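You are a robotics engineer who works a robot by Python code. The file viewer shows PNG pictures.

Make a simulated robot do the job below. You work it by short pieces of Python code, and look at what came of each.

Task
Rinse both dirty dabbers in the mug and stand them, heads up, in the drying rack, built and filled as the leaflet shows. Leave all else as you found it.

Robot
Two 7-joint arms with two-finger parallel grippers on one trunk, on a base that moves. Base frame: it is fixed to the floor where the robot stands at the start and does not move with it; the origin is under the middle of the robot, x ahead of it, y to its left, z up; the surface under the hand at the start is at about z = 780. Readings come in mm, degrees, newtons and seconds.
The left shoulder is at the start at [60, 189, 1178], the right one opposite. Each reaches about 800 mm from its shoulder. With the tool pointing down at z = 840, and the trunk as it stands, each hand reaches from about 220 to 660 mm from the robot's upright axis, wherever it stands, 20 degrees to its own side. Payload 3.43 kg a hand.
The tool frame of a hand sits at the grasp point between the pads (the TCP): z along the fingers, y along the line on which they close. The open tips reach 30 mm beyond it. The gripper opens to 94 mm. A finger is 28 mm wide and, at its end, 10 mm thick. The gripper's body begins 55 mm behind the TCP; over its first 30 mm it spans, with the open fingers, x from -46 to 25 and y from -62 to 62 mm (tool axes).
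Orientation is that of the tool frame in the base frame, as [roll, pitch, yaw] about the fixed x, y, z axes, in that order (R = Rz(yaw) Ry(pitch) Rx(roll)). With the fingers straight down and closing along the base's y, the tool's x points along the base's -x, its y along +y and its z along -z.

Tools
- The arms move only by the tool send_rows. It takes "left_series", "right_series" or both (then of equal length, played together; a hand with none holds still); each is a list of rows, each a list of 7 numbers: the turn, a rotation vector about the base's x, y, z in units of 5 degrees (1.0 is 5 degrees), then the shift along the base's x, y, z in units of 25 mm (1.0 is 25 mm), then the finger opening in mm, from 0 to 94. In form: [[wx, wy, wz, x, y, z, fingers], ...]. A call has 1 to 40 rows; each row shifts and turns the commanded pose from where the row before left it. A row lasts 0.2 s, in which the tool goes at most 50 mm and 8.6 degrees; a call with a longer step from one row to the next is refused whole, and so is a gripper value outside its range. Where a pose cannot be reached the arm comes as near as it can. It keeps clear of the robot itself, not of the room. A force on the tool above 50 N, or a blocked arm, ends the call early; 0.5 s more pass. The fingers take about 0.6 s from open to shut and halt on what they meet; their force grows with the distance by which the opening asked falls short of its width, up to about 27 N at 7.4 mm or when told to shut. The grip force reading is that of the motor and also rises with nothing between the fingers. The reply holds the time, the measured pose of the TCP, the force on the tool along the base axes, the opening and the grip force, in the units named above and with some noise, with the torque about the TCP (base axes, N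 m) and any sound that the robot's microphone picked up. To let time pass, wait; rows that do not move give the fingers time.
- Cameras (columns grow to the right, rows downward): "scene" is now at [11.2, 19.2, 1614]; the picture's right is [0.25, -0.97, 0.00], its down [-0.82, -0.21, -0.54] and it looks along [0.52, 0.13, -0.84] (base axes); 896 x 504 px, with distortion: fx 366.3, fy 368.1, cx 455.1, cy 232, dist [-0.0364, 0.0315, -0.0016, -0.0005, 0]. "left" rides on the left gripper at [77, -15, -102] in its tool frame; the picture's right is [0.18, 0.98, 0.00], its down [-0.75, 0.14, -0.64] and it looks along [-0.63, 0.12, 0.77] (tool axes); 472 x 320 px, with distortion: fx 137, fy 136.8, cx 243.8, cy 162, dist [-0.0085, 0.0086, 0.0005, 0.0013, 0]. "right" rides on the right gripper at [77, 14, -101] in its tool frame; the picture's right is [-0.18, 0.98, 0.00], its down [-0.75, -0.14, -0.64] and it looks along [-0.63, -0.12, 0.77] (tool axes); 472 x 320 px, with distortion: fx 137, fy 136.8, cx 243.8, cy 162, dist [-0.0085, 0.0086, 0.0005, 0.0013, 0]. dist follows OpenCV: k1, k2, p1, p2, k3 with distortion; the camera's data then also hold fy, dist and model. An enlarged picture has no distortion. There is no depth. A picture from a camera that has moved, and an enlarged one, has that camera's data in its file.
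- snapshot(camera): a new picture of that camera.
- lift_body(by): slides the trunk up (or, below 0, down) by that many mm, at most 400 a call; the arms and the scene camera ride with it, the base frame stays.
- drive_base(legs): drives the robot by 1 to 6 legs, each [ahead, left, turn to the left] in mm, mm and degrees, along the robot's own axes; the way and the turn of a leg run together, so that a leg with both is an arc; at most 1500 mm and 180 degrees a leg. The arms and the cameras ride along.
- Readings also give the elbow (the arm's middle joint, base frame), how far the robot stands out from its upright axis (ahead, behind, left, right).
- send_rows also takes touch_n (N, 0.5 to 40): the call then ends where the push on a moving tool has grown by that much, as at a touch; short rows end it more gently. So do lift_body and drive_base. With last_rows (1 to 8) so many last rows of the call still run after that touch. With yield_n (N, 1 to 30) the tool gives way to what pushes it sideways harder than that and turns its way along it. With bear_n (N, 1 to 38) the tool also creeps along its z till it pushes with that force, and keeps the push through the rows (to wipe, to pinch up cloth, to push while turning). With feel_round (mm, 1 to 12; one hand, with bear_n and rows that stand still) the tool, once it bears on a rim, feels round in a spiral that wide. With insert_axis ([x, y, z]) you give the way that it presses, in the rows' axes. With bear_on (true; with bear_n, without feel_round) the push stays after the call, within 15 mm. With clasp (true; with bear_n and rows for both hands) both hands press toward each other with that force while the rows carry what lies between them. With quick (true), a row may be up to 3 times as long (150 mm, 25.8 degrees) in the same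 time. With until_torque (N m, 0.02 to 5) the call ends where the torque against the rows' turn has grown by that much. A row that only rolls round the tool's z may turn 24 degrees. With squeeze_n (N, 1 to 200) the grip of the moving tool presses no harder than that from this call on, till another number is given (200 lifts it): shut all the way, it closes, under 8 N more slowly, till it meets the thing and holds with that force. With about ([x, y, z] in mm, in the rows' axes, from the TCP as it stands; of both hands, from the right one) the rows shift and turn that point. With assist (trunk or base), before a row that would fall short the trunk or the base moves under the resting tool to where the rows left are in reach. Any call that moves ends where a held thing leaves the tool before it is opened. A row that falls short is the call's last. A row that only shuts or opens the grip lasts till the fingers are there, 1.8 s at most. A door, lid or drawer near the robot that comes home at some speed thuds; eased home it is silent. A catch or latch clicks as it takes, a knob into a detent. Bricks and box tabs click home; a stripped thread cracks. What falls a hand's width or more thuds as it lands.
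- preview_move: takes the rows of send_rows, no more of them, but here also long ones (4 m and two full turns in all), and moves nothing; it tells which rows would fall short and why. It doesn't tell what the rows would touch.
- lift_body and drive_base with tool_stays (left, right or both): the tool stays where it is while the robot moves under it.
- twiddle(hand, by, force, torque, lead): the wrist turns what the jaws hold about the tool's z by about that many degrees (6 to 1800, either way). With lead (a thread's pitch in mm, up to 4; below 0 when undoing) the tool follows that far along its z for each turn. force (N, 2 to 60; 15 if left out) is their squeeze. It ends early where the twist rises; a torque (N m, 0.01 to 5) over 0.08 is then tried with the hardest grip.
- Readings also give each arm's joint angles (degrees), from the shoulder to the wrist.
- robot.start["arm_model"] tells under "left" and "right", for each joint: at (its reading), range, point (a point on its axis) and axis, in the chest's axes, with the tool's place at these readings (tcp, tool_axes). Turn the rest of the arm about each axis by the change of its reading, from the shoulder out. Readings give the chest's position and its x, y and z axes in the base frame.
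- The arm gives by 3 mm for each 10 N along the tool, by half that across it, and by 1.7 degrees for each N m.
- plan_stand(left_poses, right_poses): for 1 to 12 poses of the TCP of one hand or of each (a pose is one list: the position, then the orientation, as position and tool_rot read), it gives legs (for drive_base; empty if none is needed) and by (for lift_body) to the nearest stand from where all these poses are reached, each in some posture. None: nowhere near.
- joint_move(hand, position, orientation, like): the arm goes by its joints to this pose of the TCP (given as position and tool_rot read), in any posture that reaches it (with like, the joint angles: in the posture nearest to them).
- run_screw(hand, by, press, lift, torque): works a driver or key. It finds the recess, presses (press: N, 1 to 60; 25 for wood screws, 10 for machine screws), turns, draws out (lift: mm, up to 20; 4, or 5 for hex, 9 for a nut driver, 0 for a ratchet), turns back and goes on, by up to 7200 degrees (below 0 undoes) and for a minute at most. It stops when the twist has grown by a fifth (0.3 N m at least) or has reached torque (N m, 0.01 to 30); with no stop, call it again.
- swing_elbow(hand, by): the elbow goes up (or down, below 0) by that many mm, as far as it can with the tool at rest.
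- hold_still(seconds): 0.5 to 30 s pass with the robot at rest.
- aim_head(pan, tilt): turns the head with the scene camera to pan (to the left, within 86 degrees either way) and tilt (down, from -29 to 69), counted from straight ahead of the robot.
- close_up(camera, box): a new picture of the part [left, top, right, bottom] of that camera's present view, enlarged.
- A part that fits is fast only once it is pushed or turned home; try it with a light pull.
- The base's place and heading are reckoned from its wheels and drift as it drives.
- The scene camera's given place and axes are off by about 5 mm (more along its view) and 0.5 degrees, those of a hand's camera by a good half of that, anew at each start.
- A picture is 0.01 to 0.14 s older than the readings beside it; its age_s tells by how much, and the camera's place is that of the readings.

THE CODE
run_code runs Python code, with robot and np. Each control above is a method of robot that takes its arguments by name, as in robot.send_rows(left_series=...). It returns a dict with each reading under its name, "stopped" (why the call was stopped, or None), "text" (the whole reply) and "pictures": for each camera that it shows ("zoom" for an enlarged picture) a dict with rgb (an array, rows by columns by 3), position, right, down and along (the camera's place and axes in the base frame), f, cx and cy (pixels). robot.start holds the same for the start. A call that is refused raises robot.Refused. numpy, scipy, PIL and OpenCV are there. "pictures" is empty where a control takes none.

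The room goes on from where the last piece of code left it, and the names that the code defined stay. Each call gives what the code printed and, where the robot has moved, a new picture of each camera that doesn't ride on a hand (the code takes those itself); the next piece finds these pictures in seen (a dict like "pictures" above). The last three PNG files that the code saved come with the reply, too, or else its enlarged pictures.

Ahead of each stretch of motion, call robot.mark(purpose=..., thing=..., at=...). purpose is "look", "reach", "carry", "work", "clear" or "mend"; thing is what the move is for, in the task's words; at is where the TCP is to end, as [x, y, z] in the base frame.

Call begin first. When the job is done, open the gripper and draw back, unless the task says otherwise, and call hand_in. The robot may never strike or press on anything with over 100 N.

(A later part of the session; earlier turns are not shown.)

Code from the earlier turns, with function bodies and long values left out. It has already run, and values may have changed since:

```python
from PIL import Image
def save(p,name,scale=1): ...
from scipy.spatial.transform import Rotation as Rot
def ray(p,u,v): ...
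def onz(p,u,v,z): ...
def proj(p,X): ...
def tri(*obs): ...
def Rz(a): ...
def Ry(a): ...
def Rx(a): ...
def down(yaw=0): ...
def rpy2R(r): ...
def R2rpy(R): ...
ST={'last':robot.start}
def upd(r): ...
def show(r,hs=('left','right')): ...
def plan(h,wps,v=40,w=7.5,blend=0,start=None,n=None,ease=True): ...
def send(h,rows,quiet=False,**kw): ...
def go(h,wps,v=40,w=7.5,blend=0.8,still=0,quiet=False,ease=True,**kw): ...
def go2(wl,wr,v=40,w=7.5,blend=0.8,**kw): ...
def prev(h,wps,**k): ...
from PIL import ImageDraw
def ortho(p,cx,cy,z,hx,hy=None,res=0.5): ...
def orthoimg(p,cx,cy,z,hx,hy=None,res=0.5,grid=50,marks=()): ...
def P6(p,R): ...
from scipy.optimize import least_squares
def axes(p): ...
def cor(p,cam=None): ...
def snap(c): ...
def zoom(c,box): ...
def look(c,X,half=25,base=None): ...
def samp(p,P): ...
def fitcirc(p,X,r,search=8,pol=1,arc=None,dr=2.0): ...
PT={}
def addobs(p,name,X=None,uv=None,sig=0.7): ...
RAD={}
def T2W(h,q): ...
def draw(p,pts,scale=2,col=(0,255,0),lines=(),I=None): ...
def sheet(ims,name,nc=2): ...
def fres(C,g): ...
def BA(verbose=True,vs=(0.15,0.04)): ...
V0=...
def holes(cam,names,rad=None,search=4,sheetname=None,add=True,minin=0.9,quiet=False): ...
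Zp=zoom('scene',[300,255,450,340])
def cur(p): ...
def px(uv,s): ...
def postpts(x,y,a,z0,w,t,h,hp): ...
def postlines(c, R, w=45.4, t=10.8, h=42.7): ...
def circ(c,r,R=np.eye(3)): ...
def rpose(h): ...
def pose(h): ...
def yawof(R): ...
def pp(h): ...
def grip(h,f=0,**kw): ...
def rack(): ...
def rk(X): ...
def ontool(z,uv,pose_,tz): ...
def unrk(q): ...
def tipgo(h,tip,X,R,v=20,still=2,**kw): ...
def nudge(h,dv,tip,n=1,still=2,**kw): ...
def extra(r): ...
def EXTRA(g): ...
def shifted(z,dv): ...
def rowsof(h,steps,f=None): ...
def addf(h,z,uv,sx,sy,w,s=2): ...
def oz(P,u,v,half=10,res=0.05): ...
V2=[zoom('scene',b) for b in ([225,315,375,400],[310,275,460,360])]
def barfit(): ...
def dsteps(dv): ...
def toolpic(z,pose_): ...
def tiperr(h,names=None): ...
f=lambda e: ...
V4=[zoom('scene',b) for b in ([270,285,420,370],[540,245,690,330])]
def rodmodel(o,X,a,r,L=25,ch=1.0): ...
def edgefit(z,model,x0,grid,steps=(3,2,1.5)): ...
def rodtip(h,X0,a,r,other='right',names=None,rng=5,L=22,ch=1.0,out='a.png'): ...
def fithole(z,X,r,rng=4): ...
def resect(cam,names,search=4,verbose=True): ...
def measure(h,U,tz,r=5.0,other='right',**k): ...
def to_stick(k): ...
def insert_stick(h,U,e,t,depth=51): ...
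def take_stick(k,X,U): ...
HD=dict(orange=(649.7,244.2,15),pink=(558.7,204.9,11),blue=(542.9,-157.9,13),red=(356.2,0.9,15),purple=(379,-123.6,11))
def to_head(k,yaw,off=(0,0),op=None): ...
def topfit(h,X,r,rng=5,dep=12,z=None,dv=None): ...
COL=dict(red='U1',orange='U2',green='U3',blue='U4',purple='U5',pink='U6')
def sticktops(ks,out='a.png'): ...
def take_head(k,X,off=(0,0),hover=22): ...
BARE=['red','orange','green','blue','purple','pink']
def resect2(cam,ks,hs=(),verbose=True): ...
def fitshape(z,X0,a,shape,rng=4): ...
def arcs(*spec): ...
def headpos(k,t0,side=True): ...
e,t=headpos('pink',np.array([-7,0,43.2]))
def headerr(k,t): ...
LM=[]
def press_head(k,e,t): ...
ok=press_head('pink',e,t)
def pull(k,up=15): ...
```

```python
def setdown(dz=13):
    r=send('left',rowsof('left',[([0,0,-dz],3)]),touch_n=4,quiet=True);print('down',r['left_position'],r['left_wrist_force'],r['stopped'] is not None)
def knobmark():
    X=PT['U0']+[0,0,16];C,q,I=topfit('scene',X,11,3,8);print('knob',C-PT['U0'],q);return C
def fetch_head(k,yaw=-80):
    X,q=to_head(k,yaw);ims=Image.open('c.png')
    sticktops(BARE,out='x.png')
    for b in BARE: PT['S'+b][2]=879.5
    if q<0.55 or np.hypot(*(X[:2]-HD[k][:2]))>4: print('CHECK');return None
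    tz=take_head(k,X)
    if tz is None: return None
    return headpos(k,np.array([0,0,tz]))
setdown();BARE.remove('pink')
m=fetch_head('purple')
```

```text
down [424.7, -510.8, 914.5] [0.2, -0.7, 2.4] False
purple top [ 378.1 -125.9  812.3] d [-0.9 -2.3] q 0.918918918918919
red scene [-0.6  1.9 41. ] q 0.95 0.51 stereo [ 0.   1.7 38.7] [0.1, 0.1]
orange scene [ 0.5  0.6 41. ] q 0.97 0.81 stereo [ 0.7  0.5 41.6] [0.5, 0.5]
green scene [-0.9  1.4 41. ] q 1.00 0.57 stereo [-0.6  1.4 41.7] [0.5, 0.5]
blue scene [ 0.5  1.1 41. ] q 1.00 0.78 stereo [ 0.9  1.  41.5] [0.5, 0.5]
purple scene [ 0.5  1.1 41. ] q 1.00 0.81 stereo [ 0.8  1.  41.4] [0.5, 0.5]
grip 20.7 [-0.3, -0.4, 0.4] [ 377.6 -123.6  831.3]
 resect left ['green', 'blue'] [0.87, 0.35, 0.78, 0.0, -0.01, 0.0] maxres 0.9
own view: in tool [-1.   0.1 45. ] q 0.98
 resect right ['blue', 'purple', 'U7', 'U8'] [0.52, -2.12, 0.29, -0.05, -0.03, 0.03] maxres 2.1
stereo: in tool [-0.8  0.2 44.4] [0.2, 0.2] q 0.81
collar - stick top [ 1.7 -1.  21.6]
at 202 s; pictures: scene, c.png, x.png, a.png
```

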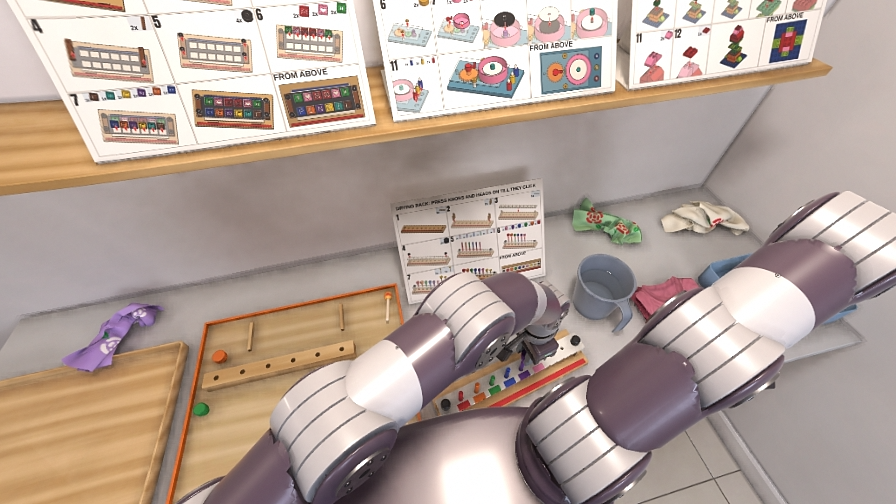

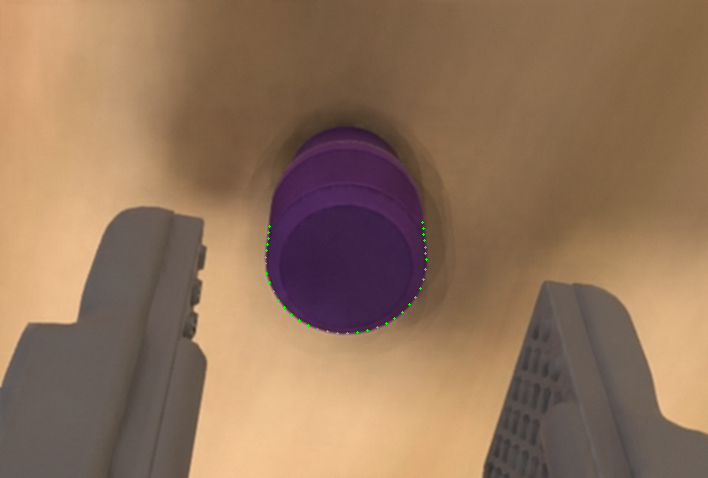

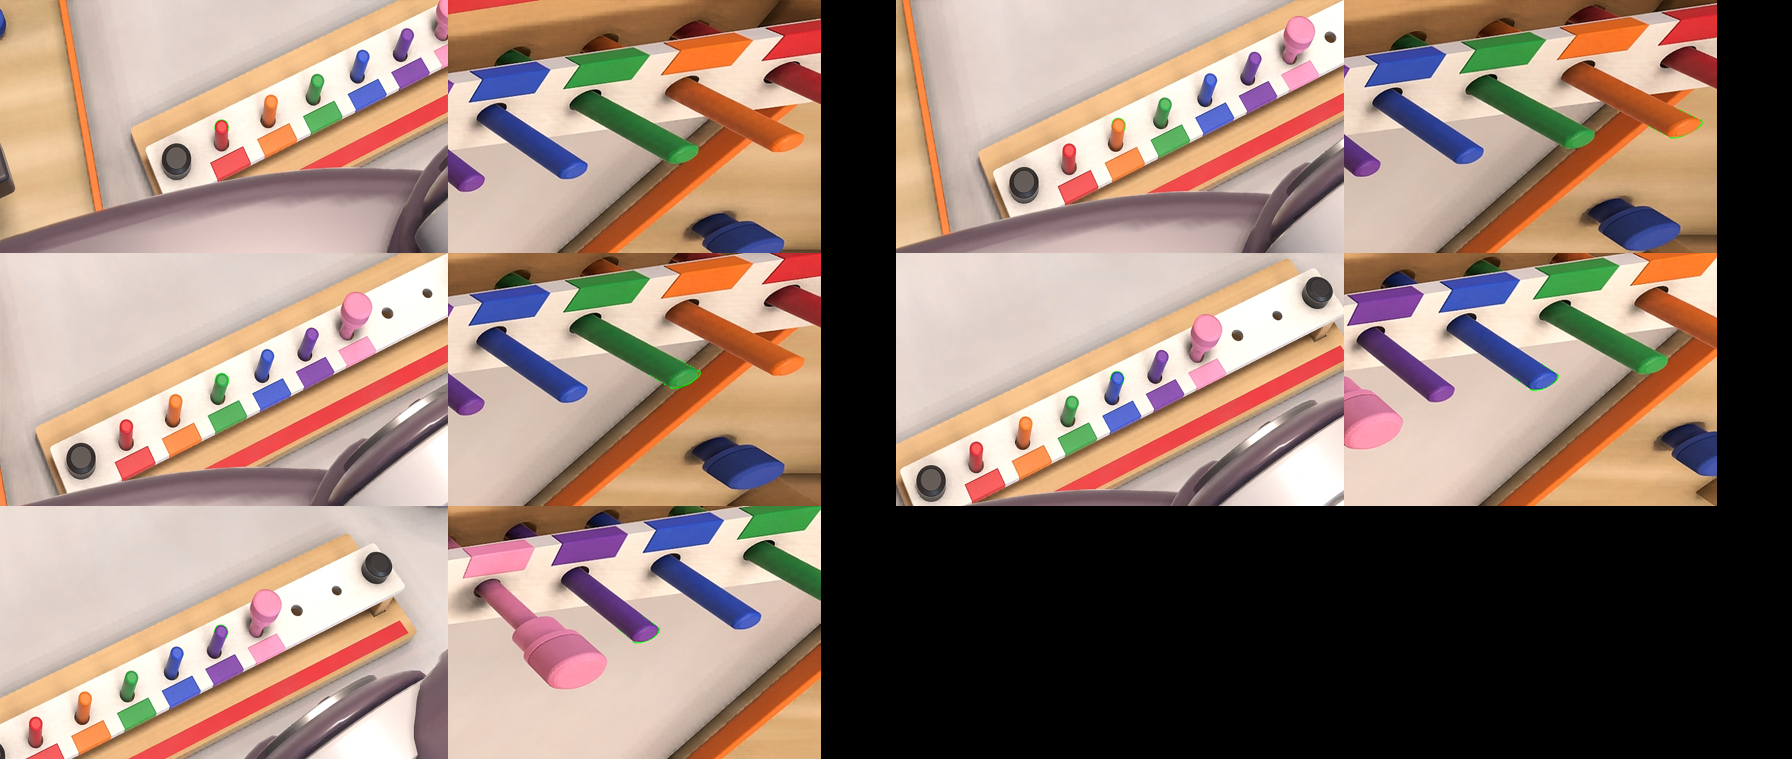

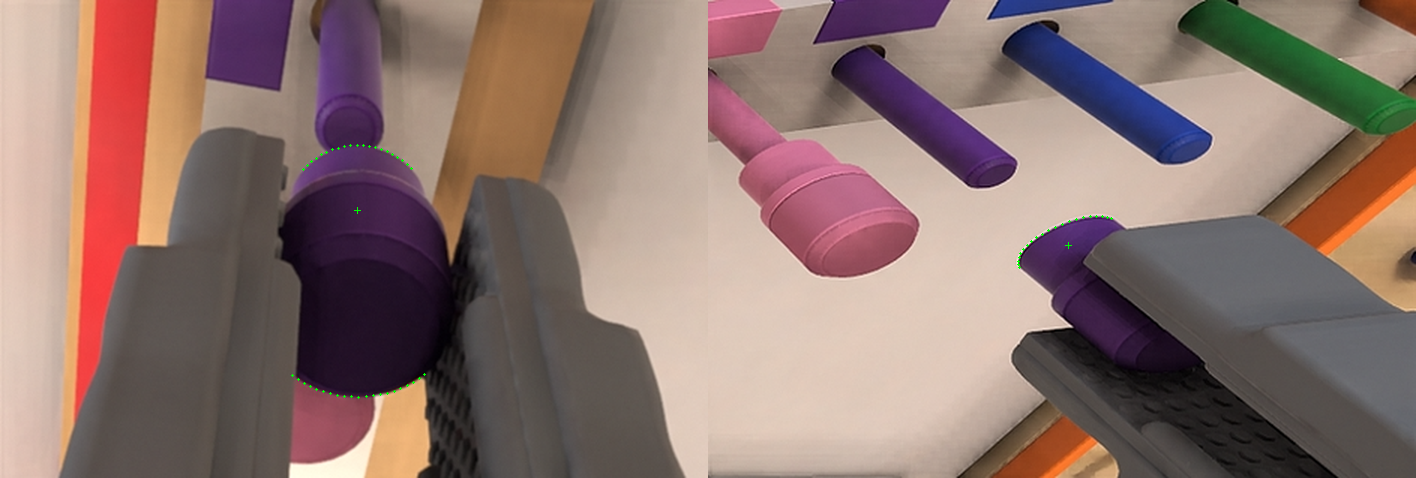

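```python
def pull(k,up=15,name='p.png'):
    h='left';p,_=pose(h);robot.mark(purpose='work',thing=k+' head',at=[float(p[0]),float(p[1]),float(p[2]+up)])
    B=PT[COL[k]]-[0,0,37.3];a=draw(look('right',B,15),[],1.5)
    r=send(h,rowsof(h,[([0,0,up],2),([0,0,0],1)]),quiet=True);print('pull',r['left_wrist_force'],extra(r))
    sheet([a,draw(look('right',B,15),[],1.5)],name,2)
ok=press_head('purple',*m);print(ok)
if ok: pull('purple')
```

```text
resect left ['green', 'blue'] [0.25, 1.24, -0.16, 0.01, -0.0, 0.0] maxres 1.2
check [-0.1  0.7  3.8]
[0.6, 0.0, 3.0] 20.7 ['heard: snap', "stopped in row 10 (left hand): the force on the tool changed by as much as was asked; the commanded pose now lies on the row's line, as far along as the tool got"]
 resect left ['green', 'blue'] [-0.33, 2.4, 2.34, 0.01, 0.0, 0.02] maxres 2.4
check [-0.2 -1.3 -9.3]
True
pull [0.0, -0.6, 1.0] []
at 206 s; pictures: scene, p.png
```

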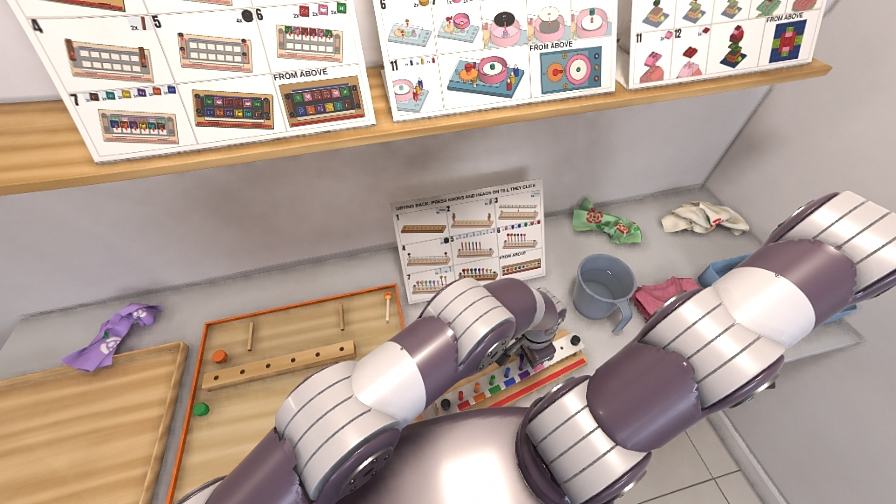

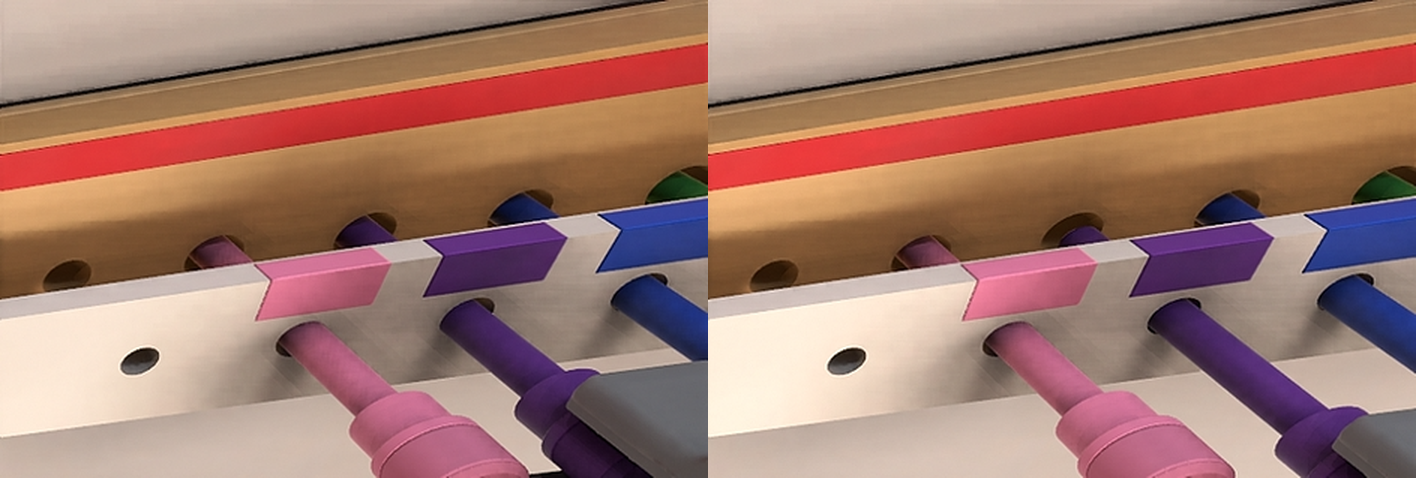

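```python
def sticktops(ks,out=None):
    for k in ks:
        X0=PT[COL[k]]+[0,0,41.4];A,qa,I=topfit('scene',X0,5,4,8);d=A-PT['S'+k]
        if qa>0.85 and np.hypot(*d[:2])<3: PT['S'+k]=A
        print(k,np.round(d[:2],1),'q %.2f'%qa,end='; ')
    print()
setdown(15);BARE.remove('purple')
m=fetch_head('blue')
```

```text
down [419.9, -479.2, 914.3] [-0.4, -0.9, 1.3] False
blue top [ 542.7 -159.2  812.3] d [-0.2 -1.3] q 0.9459459459459459
red [-0.2 -0. ] q 1.00; orange [-0.2 -0. ] q 1.00; green [ 0.8 -0.3] q 0.95; blue [0.2 0.2] q 1.00; 
grip 24.5 [-0.8, 0.1, -0.1] [ 542.1 -154.3  831.6]
 resect left ['orange', 'green', 'blue'] [0.63, -0.09, 0.31, -0.0, -0.0, 0.0] maxres 0.6
own view: in tool [-2.6 -0.1 45.3] q 0.48
 resect right ['blue', 'U7', 'U8'] [0.44, -1.73, -0.09, -0.04, -0.02, 0.01] maxres 1.7
stereo: in tool [-3.3  0.2 46.4] [0.2, 0.2] q 0.52
collar - stick top [ 0.1 -1.7 24.5]
at 216 s; pictures: scene, c.png, a.png
```

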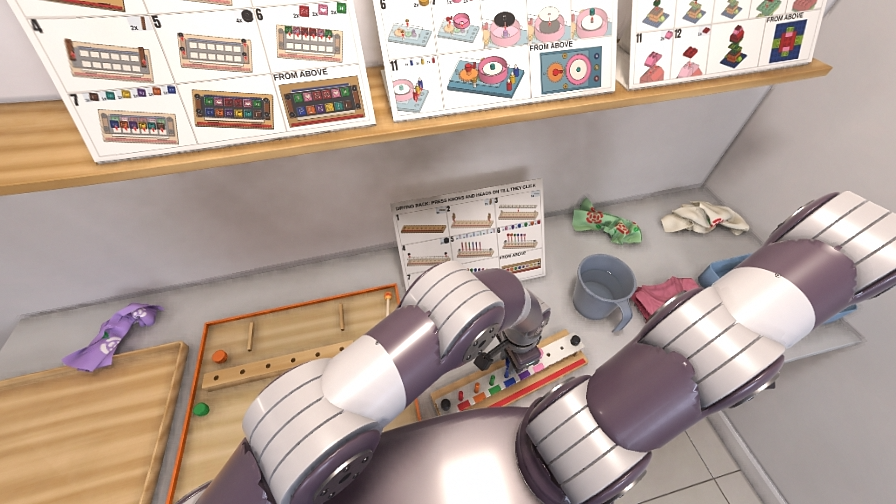

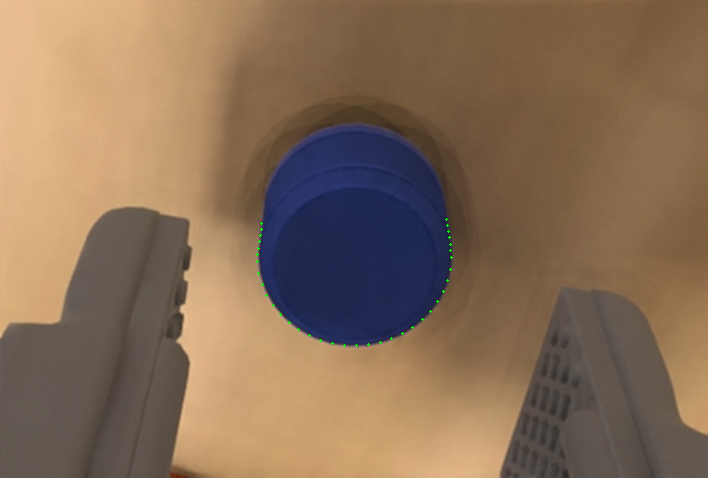

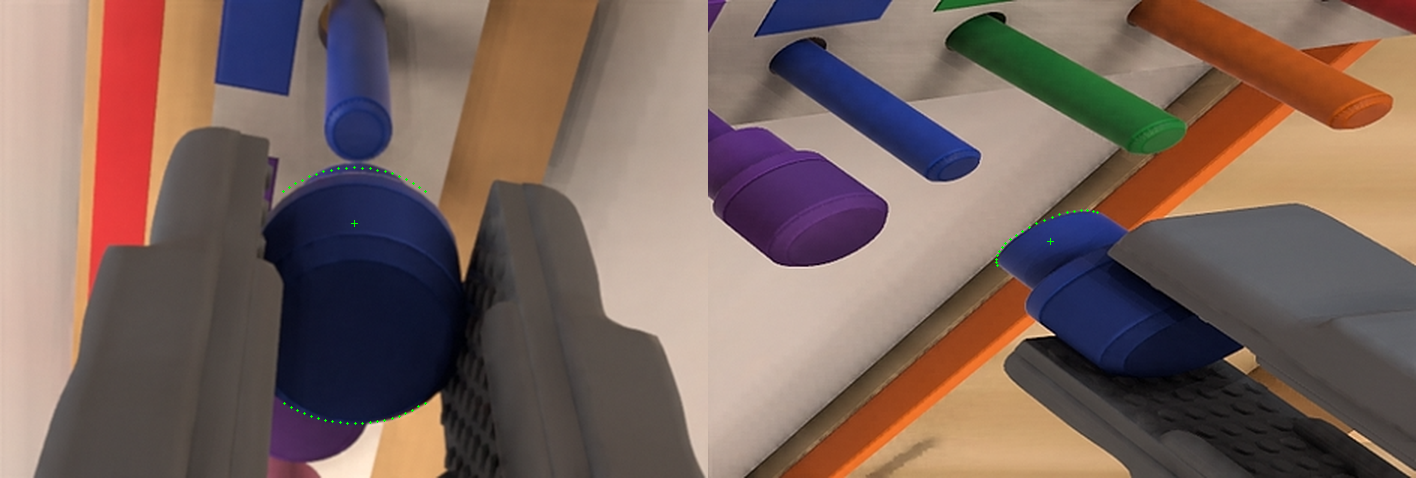

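```python
def headpos(k,t0,side=True):
    h='left';r=HD[k][2];p,R=pose(h);dv=resect2(h,BARE+LM);p=p+dv;X0=p+R@t0;a=-R[:,2]
    z=shifted(look(h,X0-dv+a*12,r+8),dv)
    sh=arcs((9,0,-25,25),(r,26,135,225)) if r<14 else arcs((r,12.2,-45,45),(r,26,135,225))
    A,qa,I=fitshape(z,X0,a,sh,5);ims=[I];o,dd=ray(z,*proj(z,A));own=o+dd*((R[:,2]@(X0-o))/(R[:,2]@dd));print('own view: in tool',R.T@(own-p),'q %.2f'%qa)
    res=own
    if side:
        d2=resect2('right',BARE,['U7','U8']);z2=shifted(look('right',X0-d2,22),d2)
        B,qb,J=fitshape(z2,own,a,arcs((9,0,-75,75)),3);ims.append(J);T,e=tri((z,*proj(z,A)),(z2,*proj(z2,B)));print('stereo: in tool',R.T@(T-p),e,'q %.2f'%qb)
        if qb>0.45 and max(e)<0.5 and np.linalg.norm(T-own)<2.5: res=(T+own)/2
    sheet(ims,'a.png');e=res-PT['S'+k]-[0,0,1];print('collar - stick top',e);return e,R.T@(res-p)
m=headpos('blue',np.array([-2.5,0,45.3]))
ok=press_head('blue',*m);print(ok)
if ok: pull('blue')
```

```text
resect left ['orange', 'green', 'blue'] [0.63, -0.08, 0.3, -0.0, -0.0, 0.0] maxres 0.6
own view: in tool [-2.9 -0.1 45.3] q 0.43
 resect right ['blue', 'U7', 'U8'] [0.45, -1.72, -0.09, -0.04, -0.02, 0.01] maxres 1.7
stereo: in tool [-3.4  0.  46.2] [0.0, 0.0] q 0.67
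collar - stick top [ 0.2 -2.2 24. ]
 resect left ['orange', 'green'] [0.5, 1.4, 0.48, 0.01, -0.0, 0.0] maxres 1.4
check [ 1.3 -1.2  2.9]
 resect left ['orange', 'green'] [0.44, 1.28, -0.19, 0.01, -0.0, 0.0] maxres 1.3
check [0.2 0.1 2.4]
[-0.3, 0.0, 8.1] 24.5 ['heard: snap']
 resect left ['orange', 'green'] [-0.29, 0.34, 0.16, 0.0, 0.0, -0.01] maxres 1.5
check [  1.   -1.7 -11.7]
True
pull [-0.7, 0.4, -2.2] []
at 221 s; pictures: scene, a.png, p.png
```

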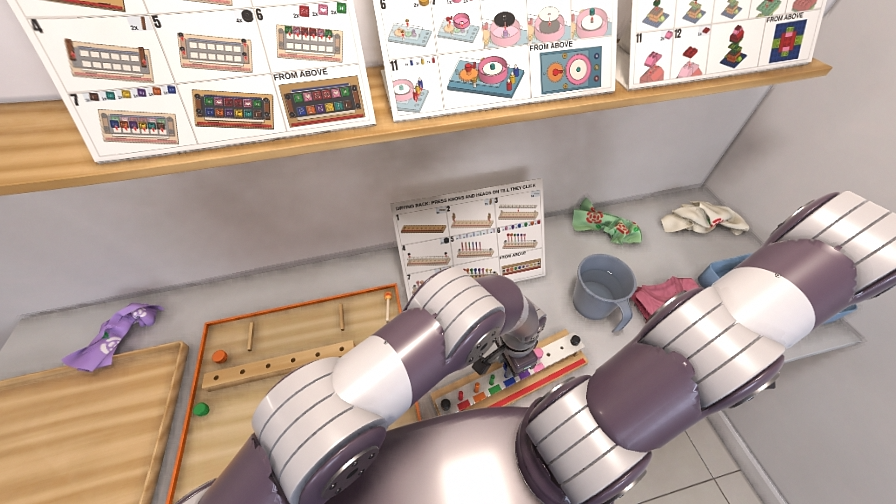

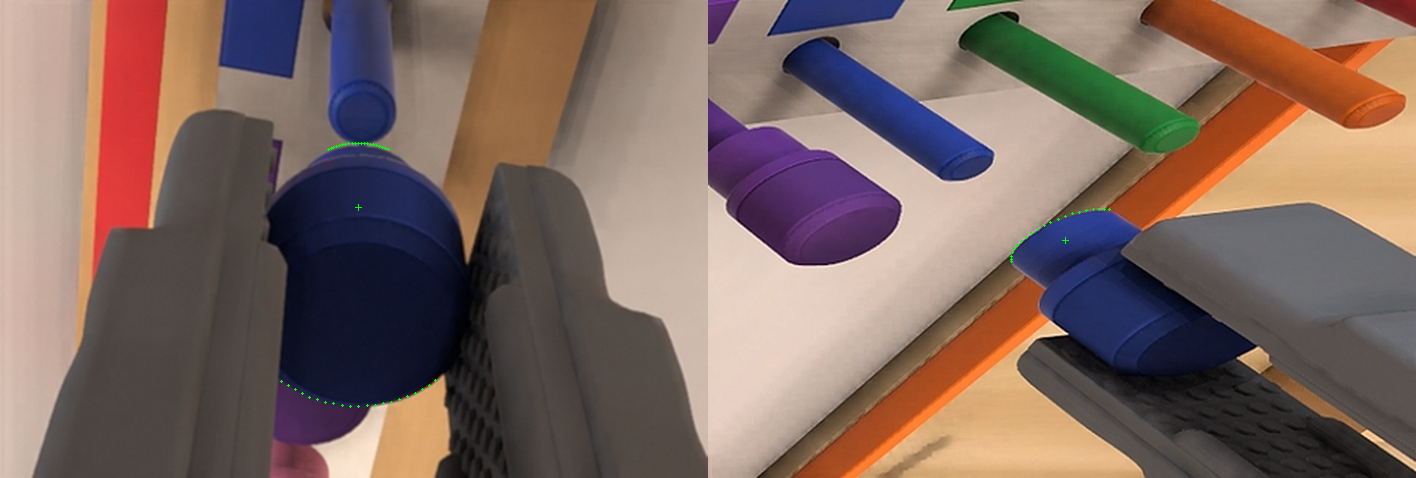

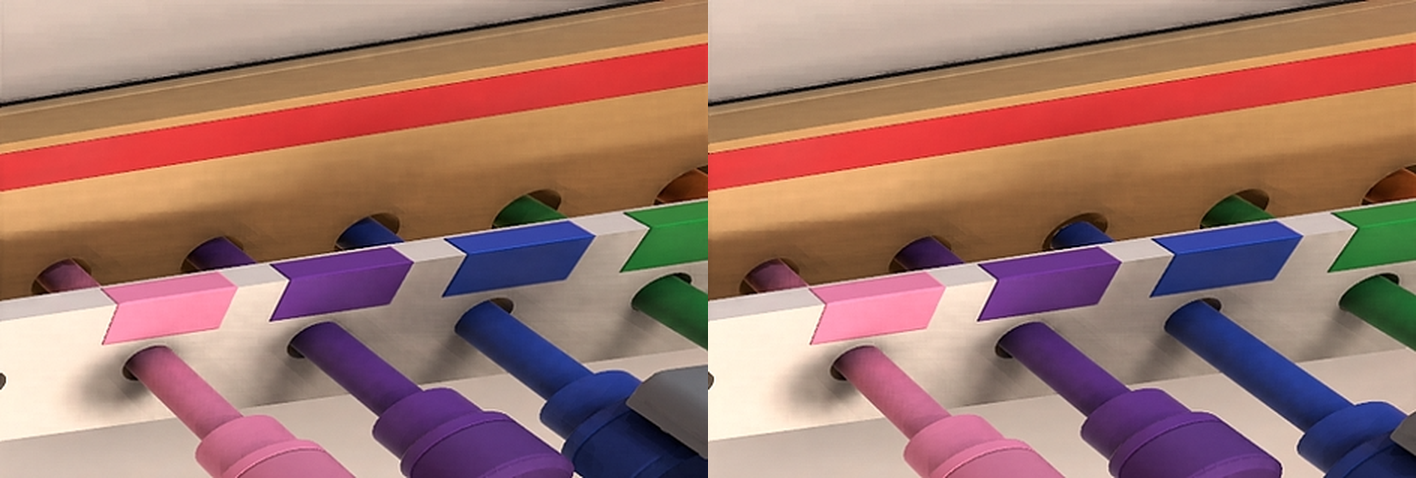

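```python
setdown(13);BARE.remove('blue')
m=fetch_head('green',-90)
```

```text
down [413.4, -437.4, 915.6] [0.2, 0.3, 0.1] True
green top [527.7 268.1 812.3] d [ 0.2 -0.3] q 0.8918918918918919
red [0.1 0.1] q 0.95; orange [0.1 0.1] q 1.00; green [1.  0.3] q 0.97; 
grip 25.1 [-0.5, 0.1, -0.4] [525.4 268.2 829.2]
 resect left ['red', 'orange'] [-0.02, 1.61, 0.25, 0.01, -0.0, 0.0] maxres 1.6
own view: in tool [-0.5 -0.1 42.9] q 0.81
 resect right ['U7', 'U8'] [0.6, -1.47, -0.43, -0.02, -0.0, -0.02] maxres 1.5
stereo: in tool [-0.9  0.1 43.5] [0.2, 0.2] q 0.76
collar - stick top [-0.6  1.4 20.9]
at 235 s; pictures: scene, c.png, a.png
```

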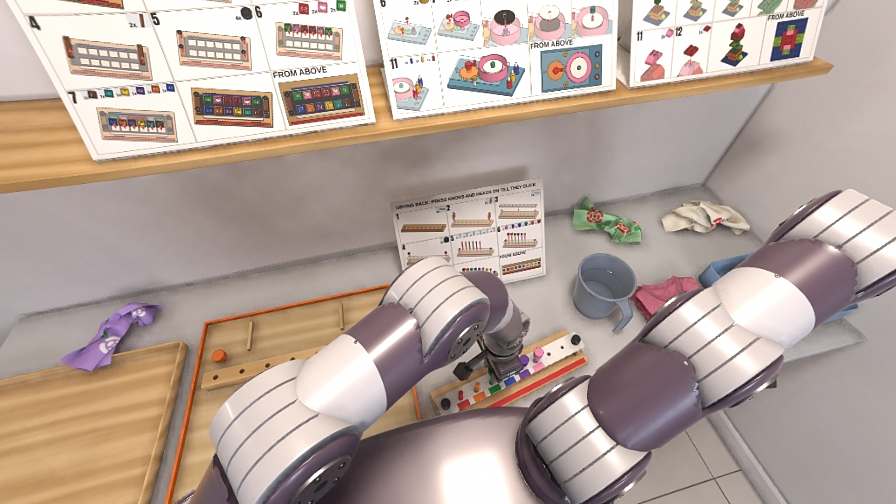

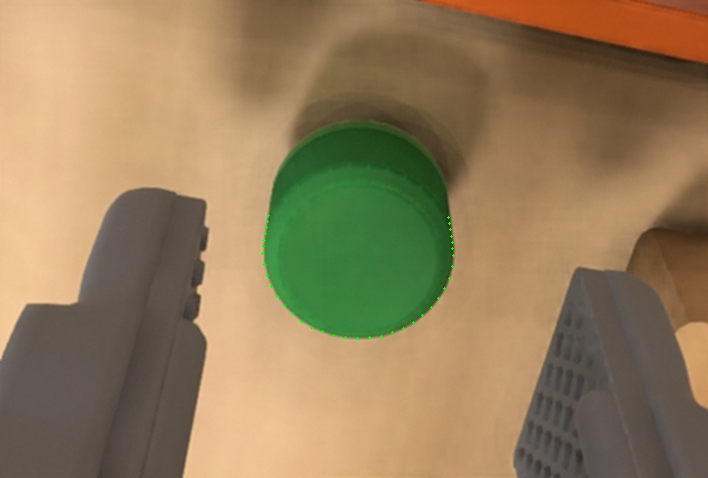

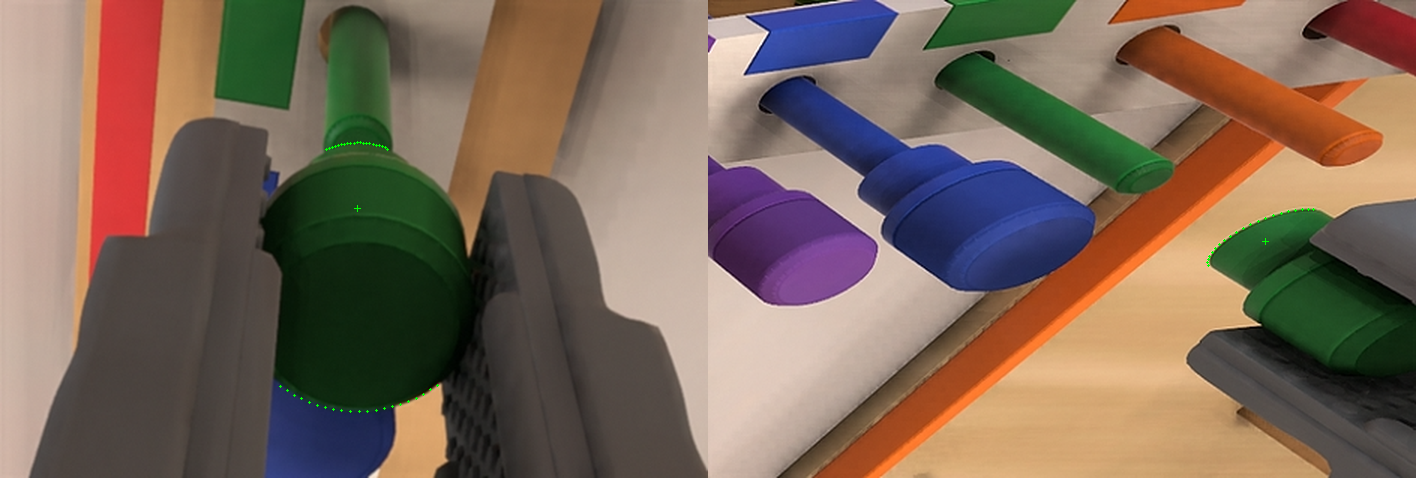

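```python
d2=resect2('right',[],['U7','U8']);A,q,I=topfit('right',PT['Sgreen'],5,3,8,dv=d2);print('green top from the side',A-PT['Sgreen'],q)
ok=press_head('green',*m);print(ok)
if ok: pull('green')
```

```text
resect right ['U7', 'U8'] [0.59, -1.49, -0.42, -0.02, -0.0, -0.02] maxres 1.5
green top from the side [0.4 0.2 0. ] 0.7027027027027027
 resect left ['red', 'orange'] [-0.52, 1.6, 0.36, 0.01, 0.0, 0.0] maxres 1.6
check [ 0.9 -0.8  3.4]
 resect left ['red', 'orange'] [0.4, -0.09, 0.02, -0.0, -0.0, 0.0] maxres 0.4
check [ 0.3 -1.1  2.5]
[-0.3, 0.2, 12.0] 25.1 ['heard: snap']
 resect left ['red', 'orange'] [0.99, 0.67, 0.6, 0.0, -0.01, 0.02] maxres 4.0
check [  0.8  -1.6 -11.9]
True
pull [0.3, 0.9, 0.2] []
at 240 s; pictures: scene, p.png
```

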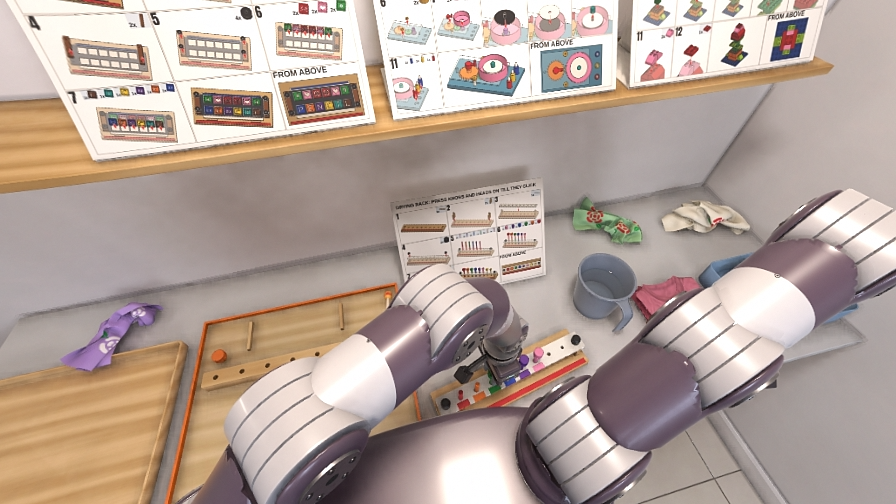

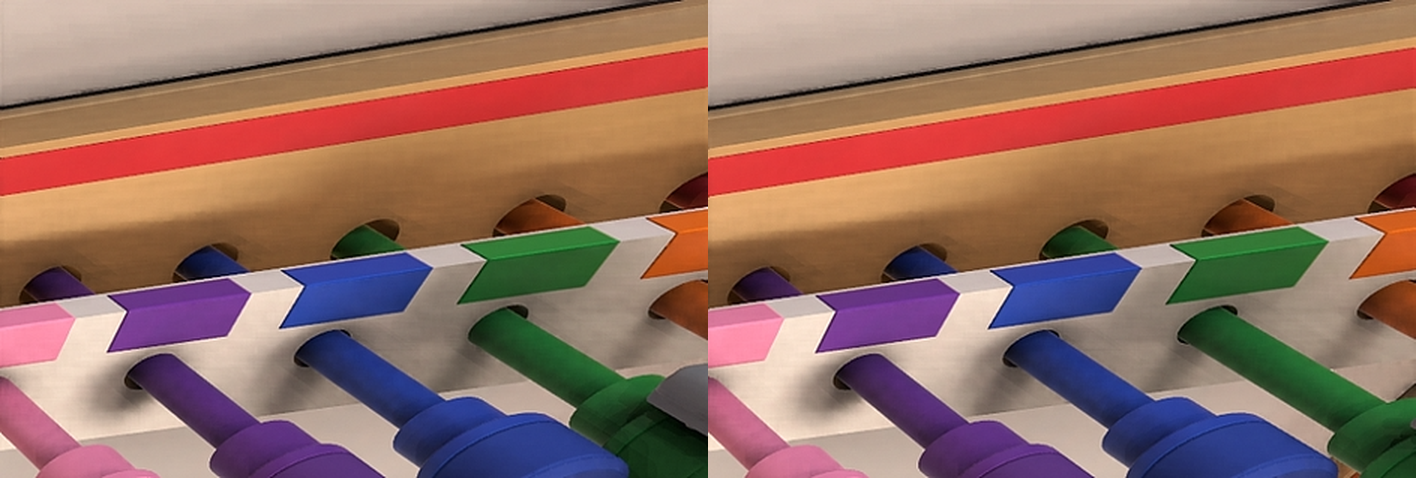

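```python
z=look('right',PT['U3']-[0,0,37.3],5);uv=proj(z,PT['U3']-[0,0,37.3]);I=Image.fromarray(z['rgb']).crop((uv[0]-100,uv[1]-50,uv[0]+100,uv[1]+50)).resize((1200,600),Image.LANCZOS).point(lambda v:min(255,v*2));I.save('a.png')
```

```text
at 240 s; pictures: a.png
```

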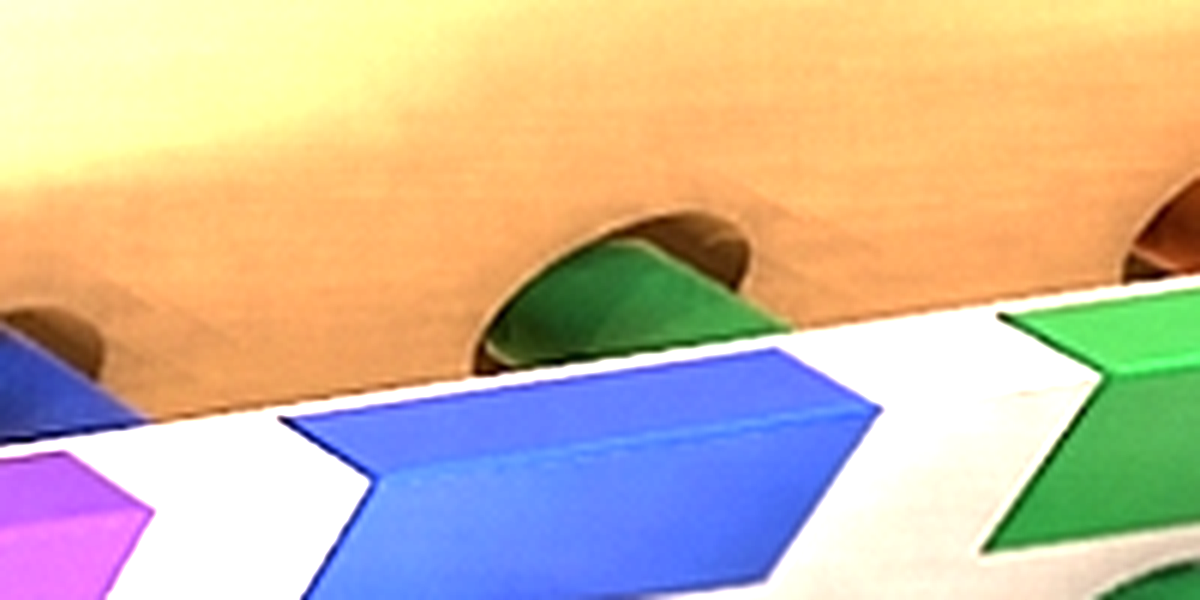

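```python
def resect2(cam,ks,hs=(),verbose=True):
    b=snap(cam);H,W=b['rgb'].shape[:2];ob=[]
    for k in ks:
        X=PT['S'+k];uv=proj(b,X)
        if not(12<uv[0]<W-12 and 12<uv[1]<H-12) or (X-b['position'])@b['along']<0: continue
        if cam!='scene' and uv[1]>172 and 130<uv[0]<345: continue
        C,q,I=topfit(cam,X,11 if k=='knob' else 5,4,8)
        if q>=.7: ob.append((k,X,(C-b['position'])/np.linalg.norm(C-b['position'])))
    for n in hs:
        X=PT[n];uv=proj(b,X)
        if not(10<uv[0]<W-10 and 10<uv[1]<H-10) or (uv[1]>172 and 130<uv[0]<345): continue
        z=look(cam,X,15,b);C,inl=fithole(z,X,RAD[n],4)
        if inl>=.85: ob.append((n,X,(C-z['position'])/np.linalg.norm(C-z['position'])))
    def f(x):
        Q=Rot.from_rotvec(np.radians(x[3:])).as_matrix();r=[]
        for n,X,u in ob:
            v=X-b['position']-x[:3];u=Q@u;r+=list((v-u*(v@u))/(0.1+0.0003*np.linalg.norm(v)))
        return np.array(r+list(x[:3]/1.0)+list(x[3:]/0.05))
    s=least_squares(f,np.zeros(6),loss='soft_l1',f_scale=2);ST['nres']=len(ob)
    if verbose or not ob: print(' resect',cam,[o[0] for o in ob],np.round(s.x,2).tolist(),'maxres %.1f'%abs(s.fun).max())
    return s.x[:3]
def fetch_head(k,yaw=-80):
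    X,q=to_head(k,yaw)
    sticktops(BARE);PT['Sknob']=knobmark()
    if q<0.55 or np.hypot(*(X[:2]-HD[k][:2]))>4: print('CHECK');return None
    tz=take_head(k,X)
    if tz is None: return None
    return headpos(k,np.array([0,0,tz]),side=False)
LM=['knob']
setdown(12);BARE.remove('green')
m=fetch_head('orange',-85)
```

```text
down [405.5, -400.5, 912.4] [0.7, -0.7, 2.3] True
orange top [648.8 244.5 812.3] d [-0.9  0.3] q 0.8378378378378378
red [0.9 0.1] q 0.95; orange [-0.1 -0.1] q 1.00; 
knob [-0.2  0.8 16. ] 0.9459459459459459
grip 28.9 [-0.1, 1.1, 0.4] [647.9 245.8 828.7]
 resect left ['red', 'knob'] [1.33, 2.54, 0.17, 0.01, -0.01, 0.0] maxres 2.5
own view: in tool [-0.9 -0.  42.4] q 0.55
collar - stick top [-0.5 -1.4 23.5]
at 255 s; pictures: scene, c.png, a.png
```

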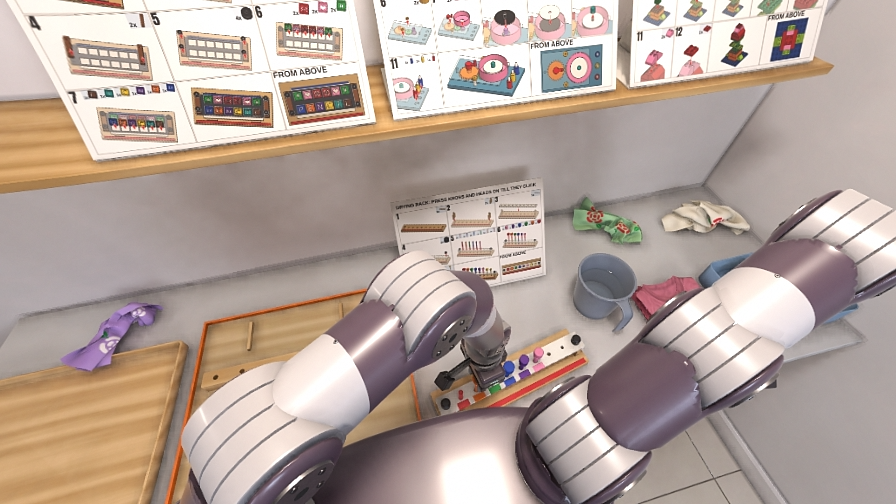

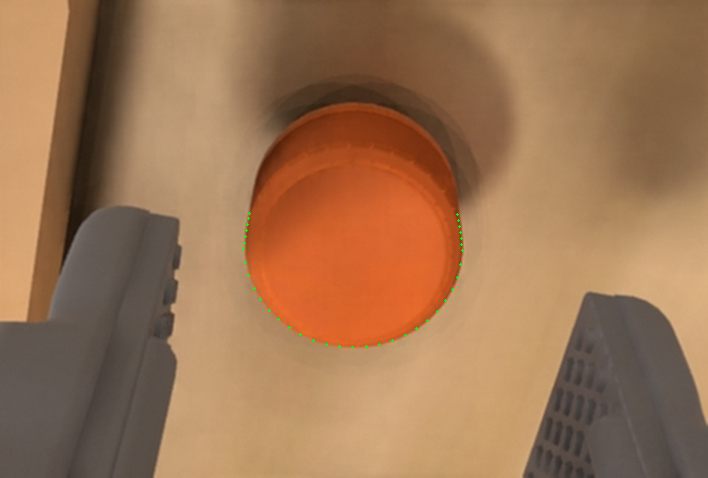

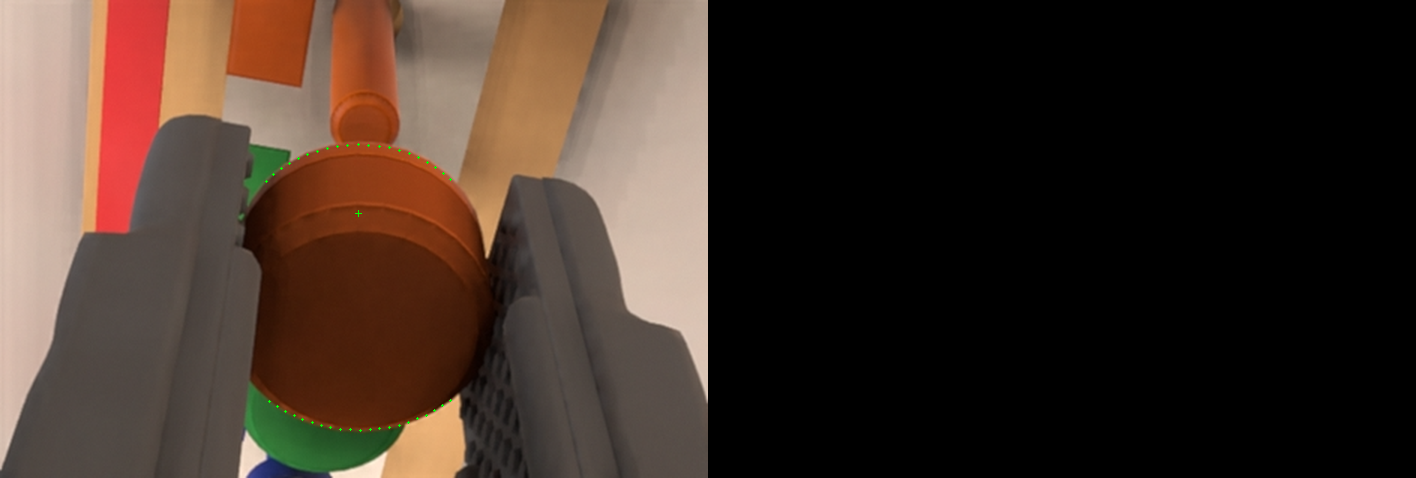

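```python
def pull(k,name='p.png'):
    h='left';up=13.8+0.3*max(0,ST['last']['left_wrist_force'][2]);p,_=pose(h);robot.mark(purpose='work',thing=k+' head',at=[float(p[0]),float(p[1]),float(p[2]+up)])
    def foot():
        B=PT[COL[k]]-[0,0,37.3];z=look('right',B,5);uv=proj(z,B);return Image.fromarray(z['rgb']).crop((uv[0]-70,uv[1]-45,uv[0]+70,uv[1]+45)).resize((700,450),Image.LANCZOS).point(lambda v:min(255,int(v*1.7)))
    a=foot();r=send(h,rowsof(h,[([0,0,up],2),([0,0,0],1)]),quiet=True);print('pull',r['left_wrist_force'],extra(r))
    sheet([a,foot()],name,2)
dv=resect2('left',BARE+LM);z=shifted(look('left',PT['Sorange'],14),dv);draw(z,[],1.5,lines=[circ(PT['Sorange'],5)]).save('b.png')
ok=press_head('orange',*m);print(ok)
if ok: pull('orange')
```

```text
resect left ['red', 'knob'] [1.33, 2.54, 0.19, 0.01, -0.01, 0.0] maxres 2.5
 resect left ['red', 'knob'] [0.65, 1.19, -0.7, 0.0, -0.0, 0.0] maxres 1.2
check [-0.3 -1.   1.5]
[0.0, 0.2, 1.6] 28.9 ['heard: snap', "stopped in row 10 (left hand): the force on the tool changed by as much as was asked; the commanded pose now lies on the row's line, as far along as the tool got"]
 resect left ['red'] [0.19, -0.1, 0.05, -0.0, -0.0, 0.0] maxres 0.2
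check [  1.5   0.3 -11.6]
True
pull [-0.3, -0.6, 0.1] []
at 260 s; pictures: scene, b.png, p.png
```

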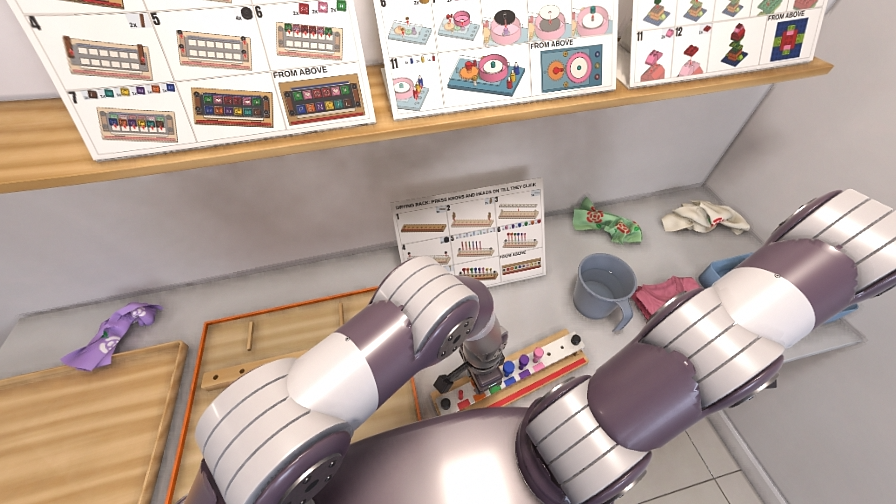

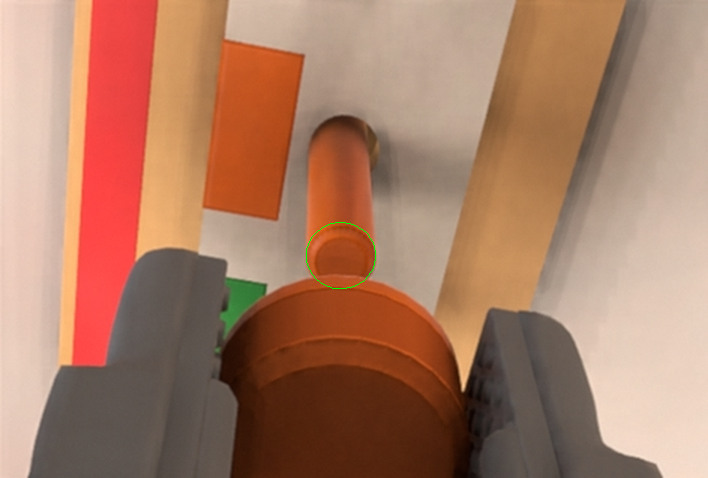

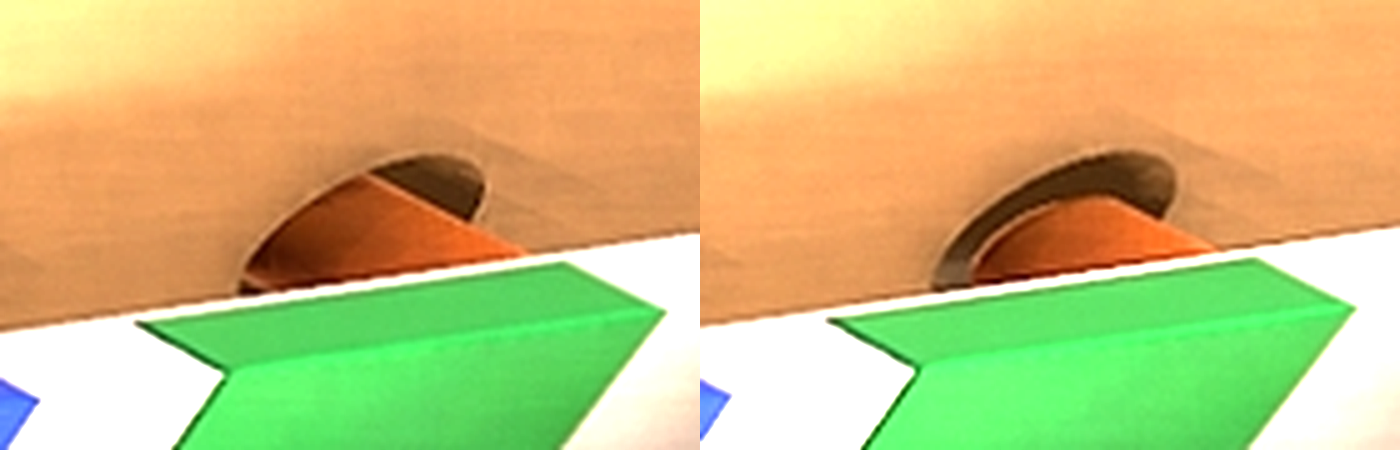

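```python
setdown(14);BARE.remove('orange')
c0=cur(V0[2]);d0=cur(V0[3])
a0=cur(V0[0]);a2=cur(V2[1]);v4=cur(V4[0])
print('rim top, back right corner',tri((a0,*px((946,31),1.5)),(a2,703,8),(cur(Zp),*px((1127,31),1.5))))
for u,v in((300,737),(900,584),(1300,483)): print('front rim inner top edge',onz(c0,*px((u,v),1.5),799))
for y in(-20,-35,-80):
    print(y,end=' ');prev('left',[([398,-361,945],None),([425,-280,953],None),([400,-34,905],down(y)),([356,1,885],None),([356,1,828],None)],v=50)
```

```text
down [397.7, -359.5, 911.9] [0.1, 0.5, 1.1] False
rim top, back right corner (array([ 759.3, -225.6,  797.8]), [0.5, 0.4, 0.2])
front rim inner top edge [320.6 232.4 799. ]
front rim inner top edge [319.6  87.4 799. ]
front rim inner top edge [318.7 -14.2 799. ]
-20 every row is in reach
-35 every row is in reach
-80 every row is in reach
at 261 s; pictures: scene
```

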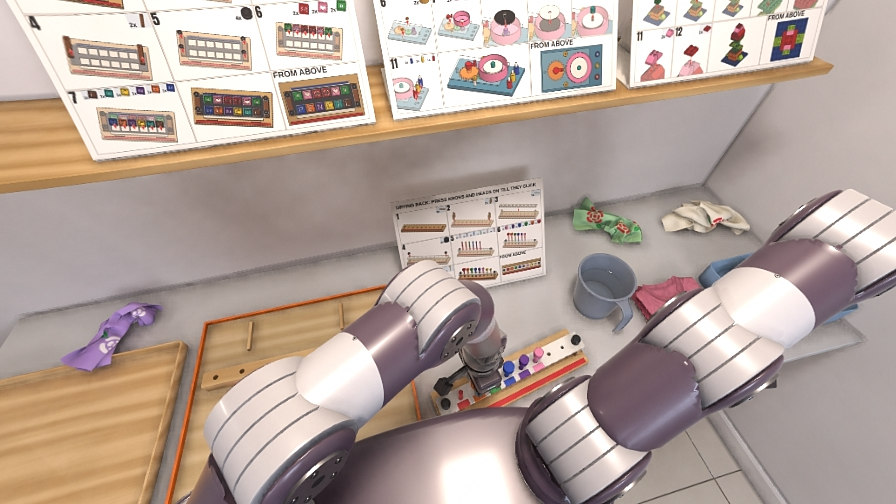

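```python
m=fetch_head('red',-80)
dv=resect2('left',BARE+LM);z=shifted(look('left',PT['Sred'],14),dv);draw(z,[],1.5,lines=[circ(PT['Sred'],5)]).save('b.png')
```

```text
red top [356.5  -0.3 812.3] d [ 0.3 -1.2] q 0.8378378378378378
red [0.1 0. ] q 1.00; 
knob [-0.2  0.8 16. ] 0.9459459459459459
grip 28.7 [-0.8, 0.9, 0.4] [356.5   0.6 829.8]
 resect left ['knob'] [-0.58, 0.77, -0.19, 0.01, 0.0, -0.0] maxres 0.8
own view: in tool [ 1.  -0.1 43.5] q 0.45
collar - stick top [-1.8  1.1 22.6]
 resect left ['knob'] [-0.58, 0.79, -0.19, 0.01, 0.0, -0.0] maxres 0.8
at 271 s; pictures: scene, c.png, a.png, b.png
```

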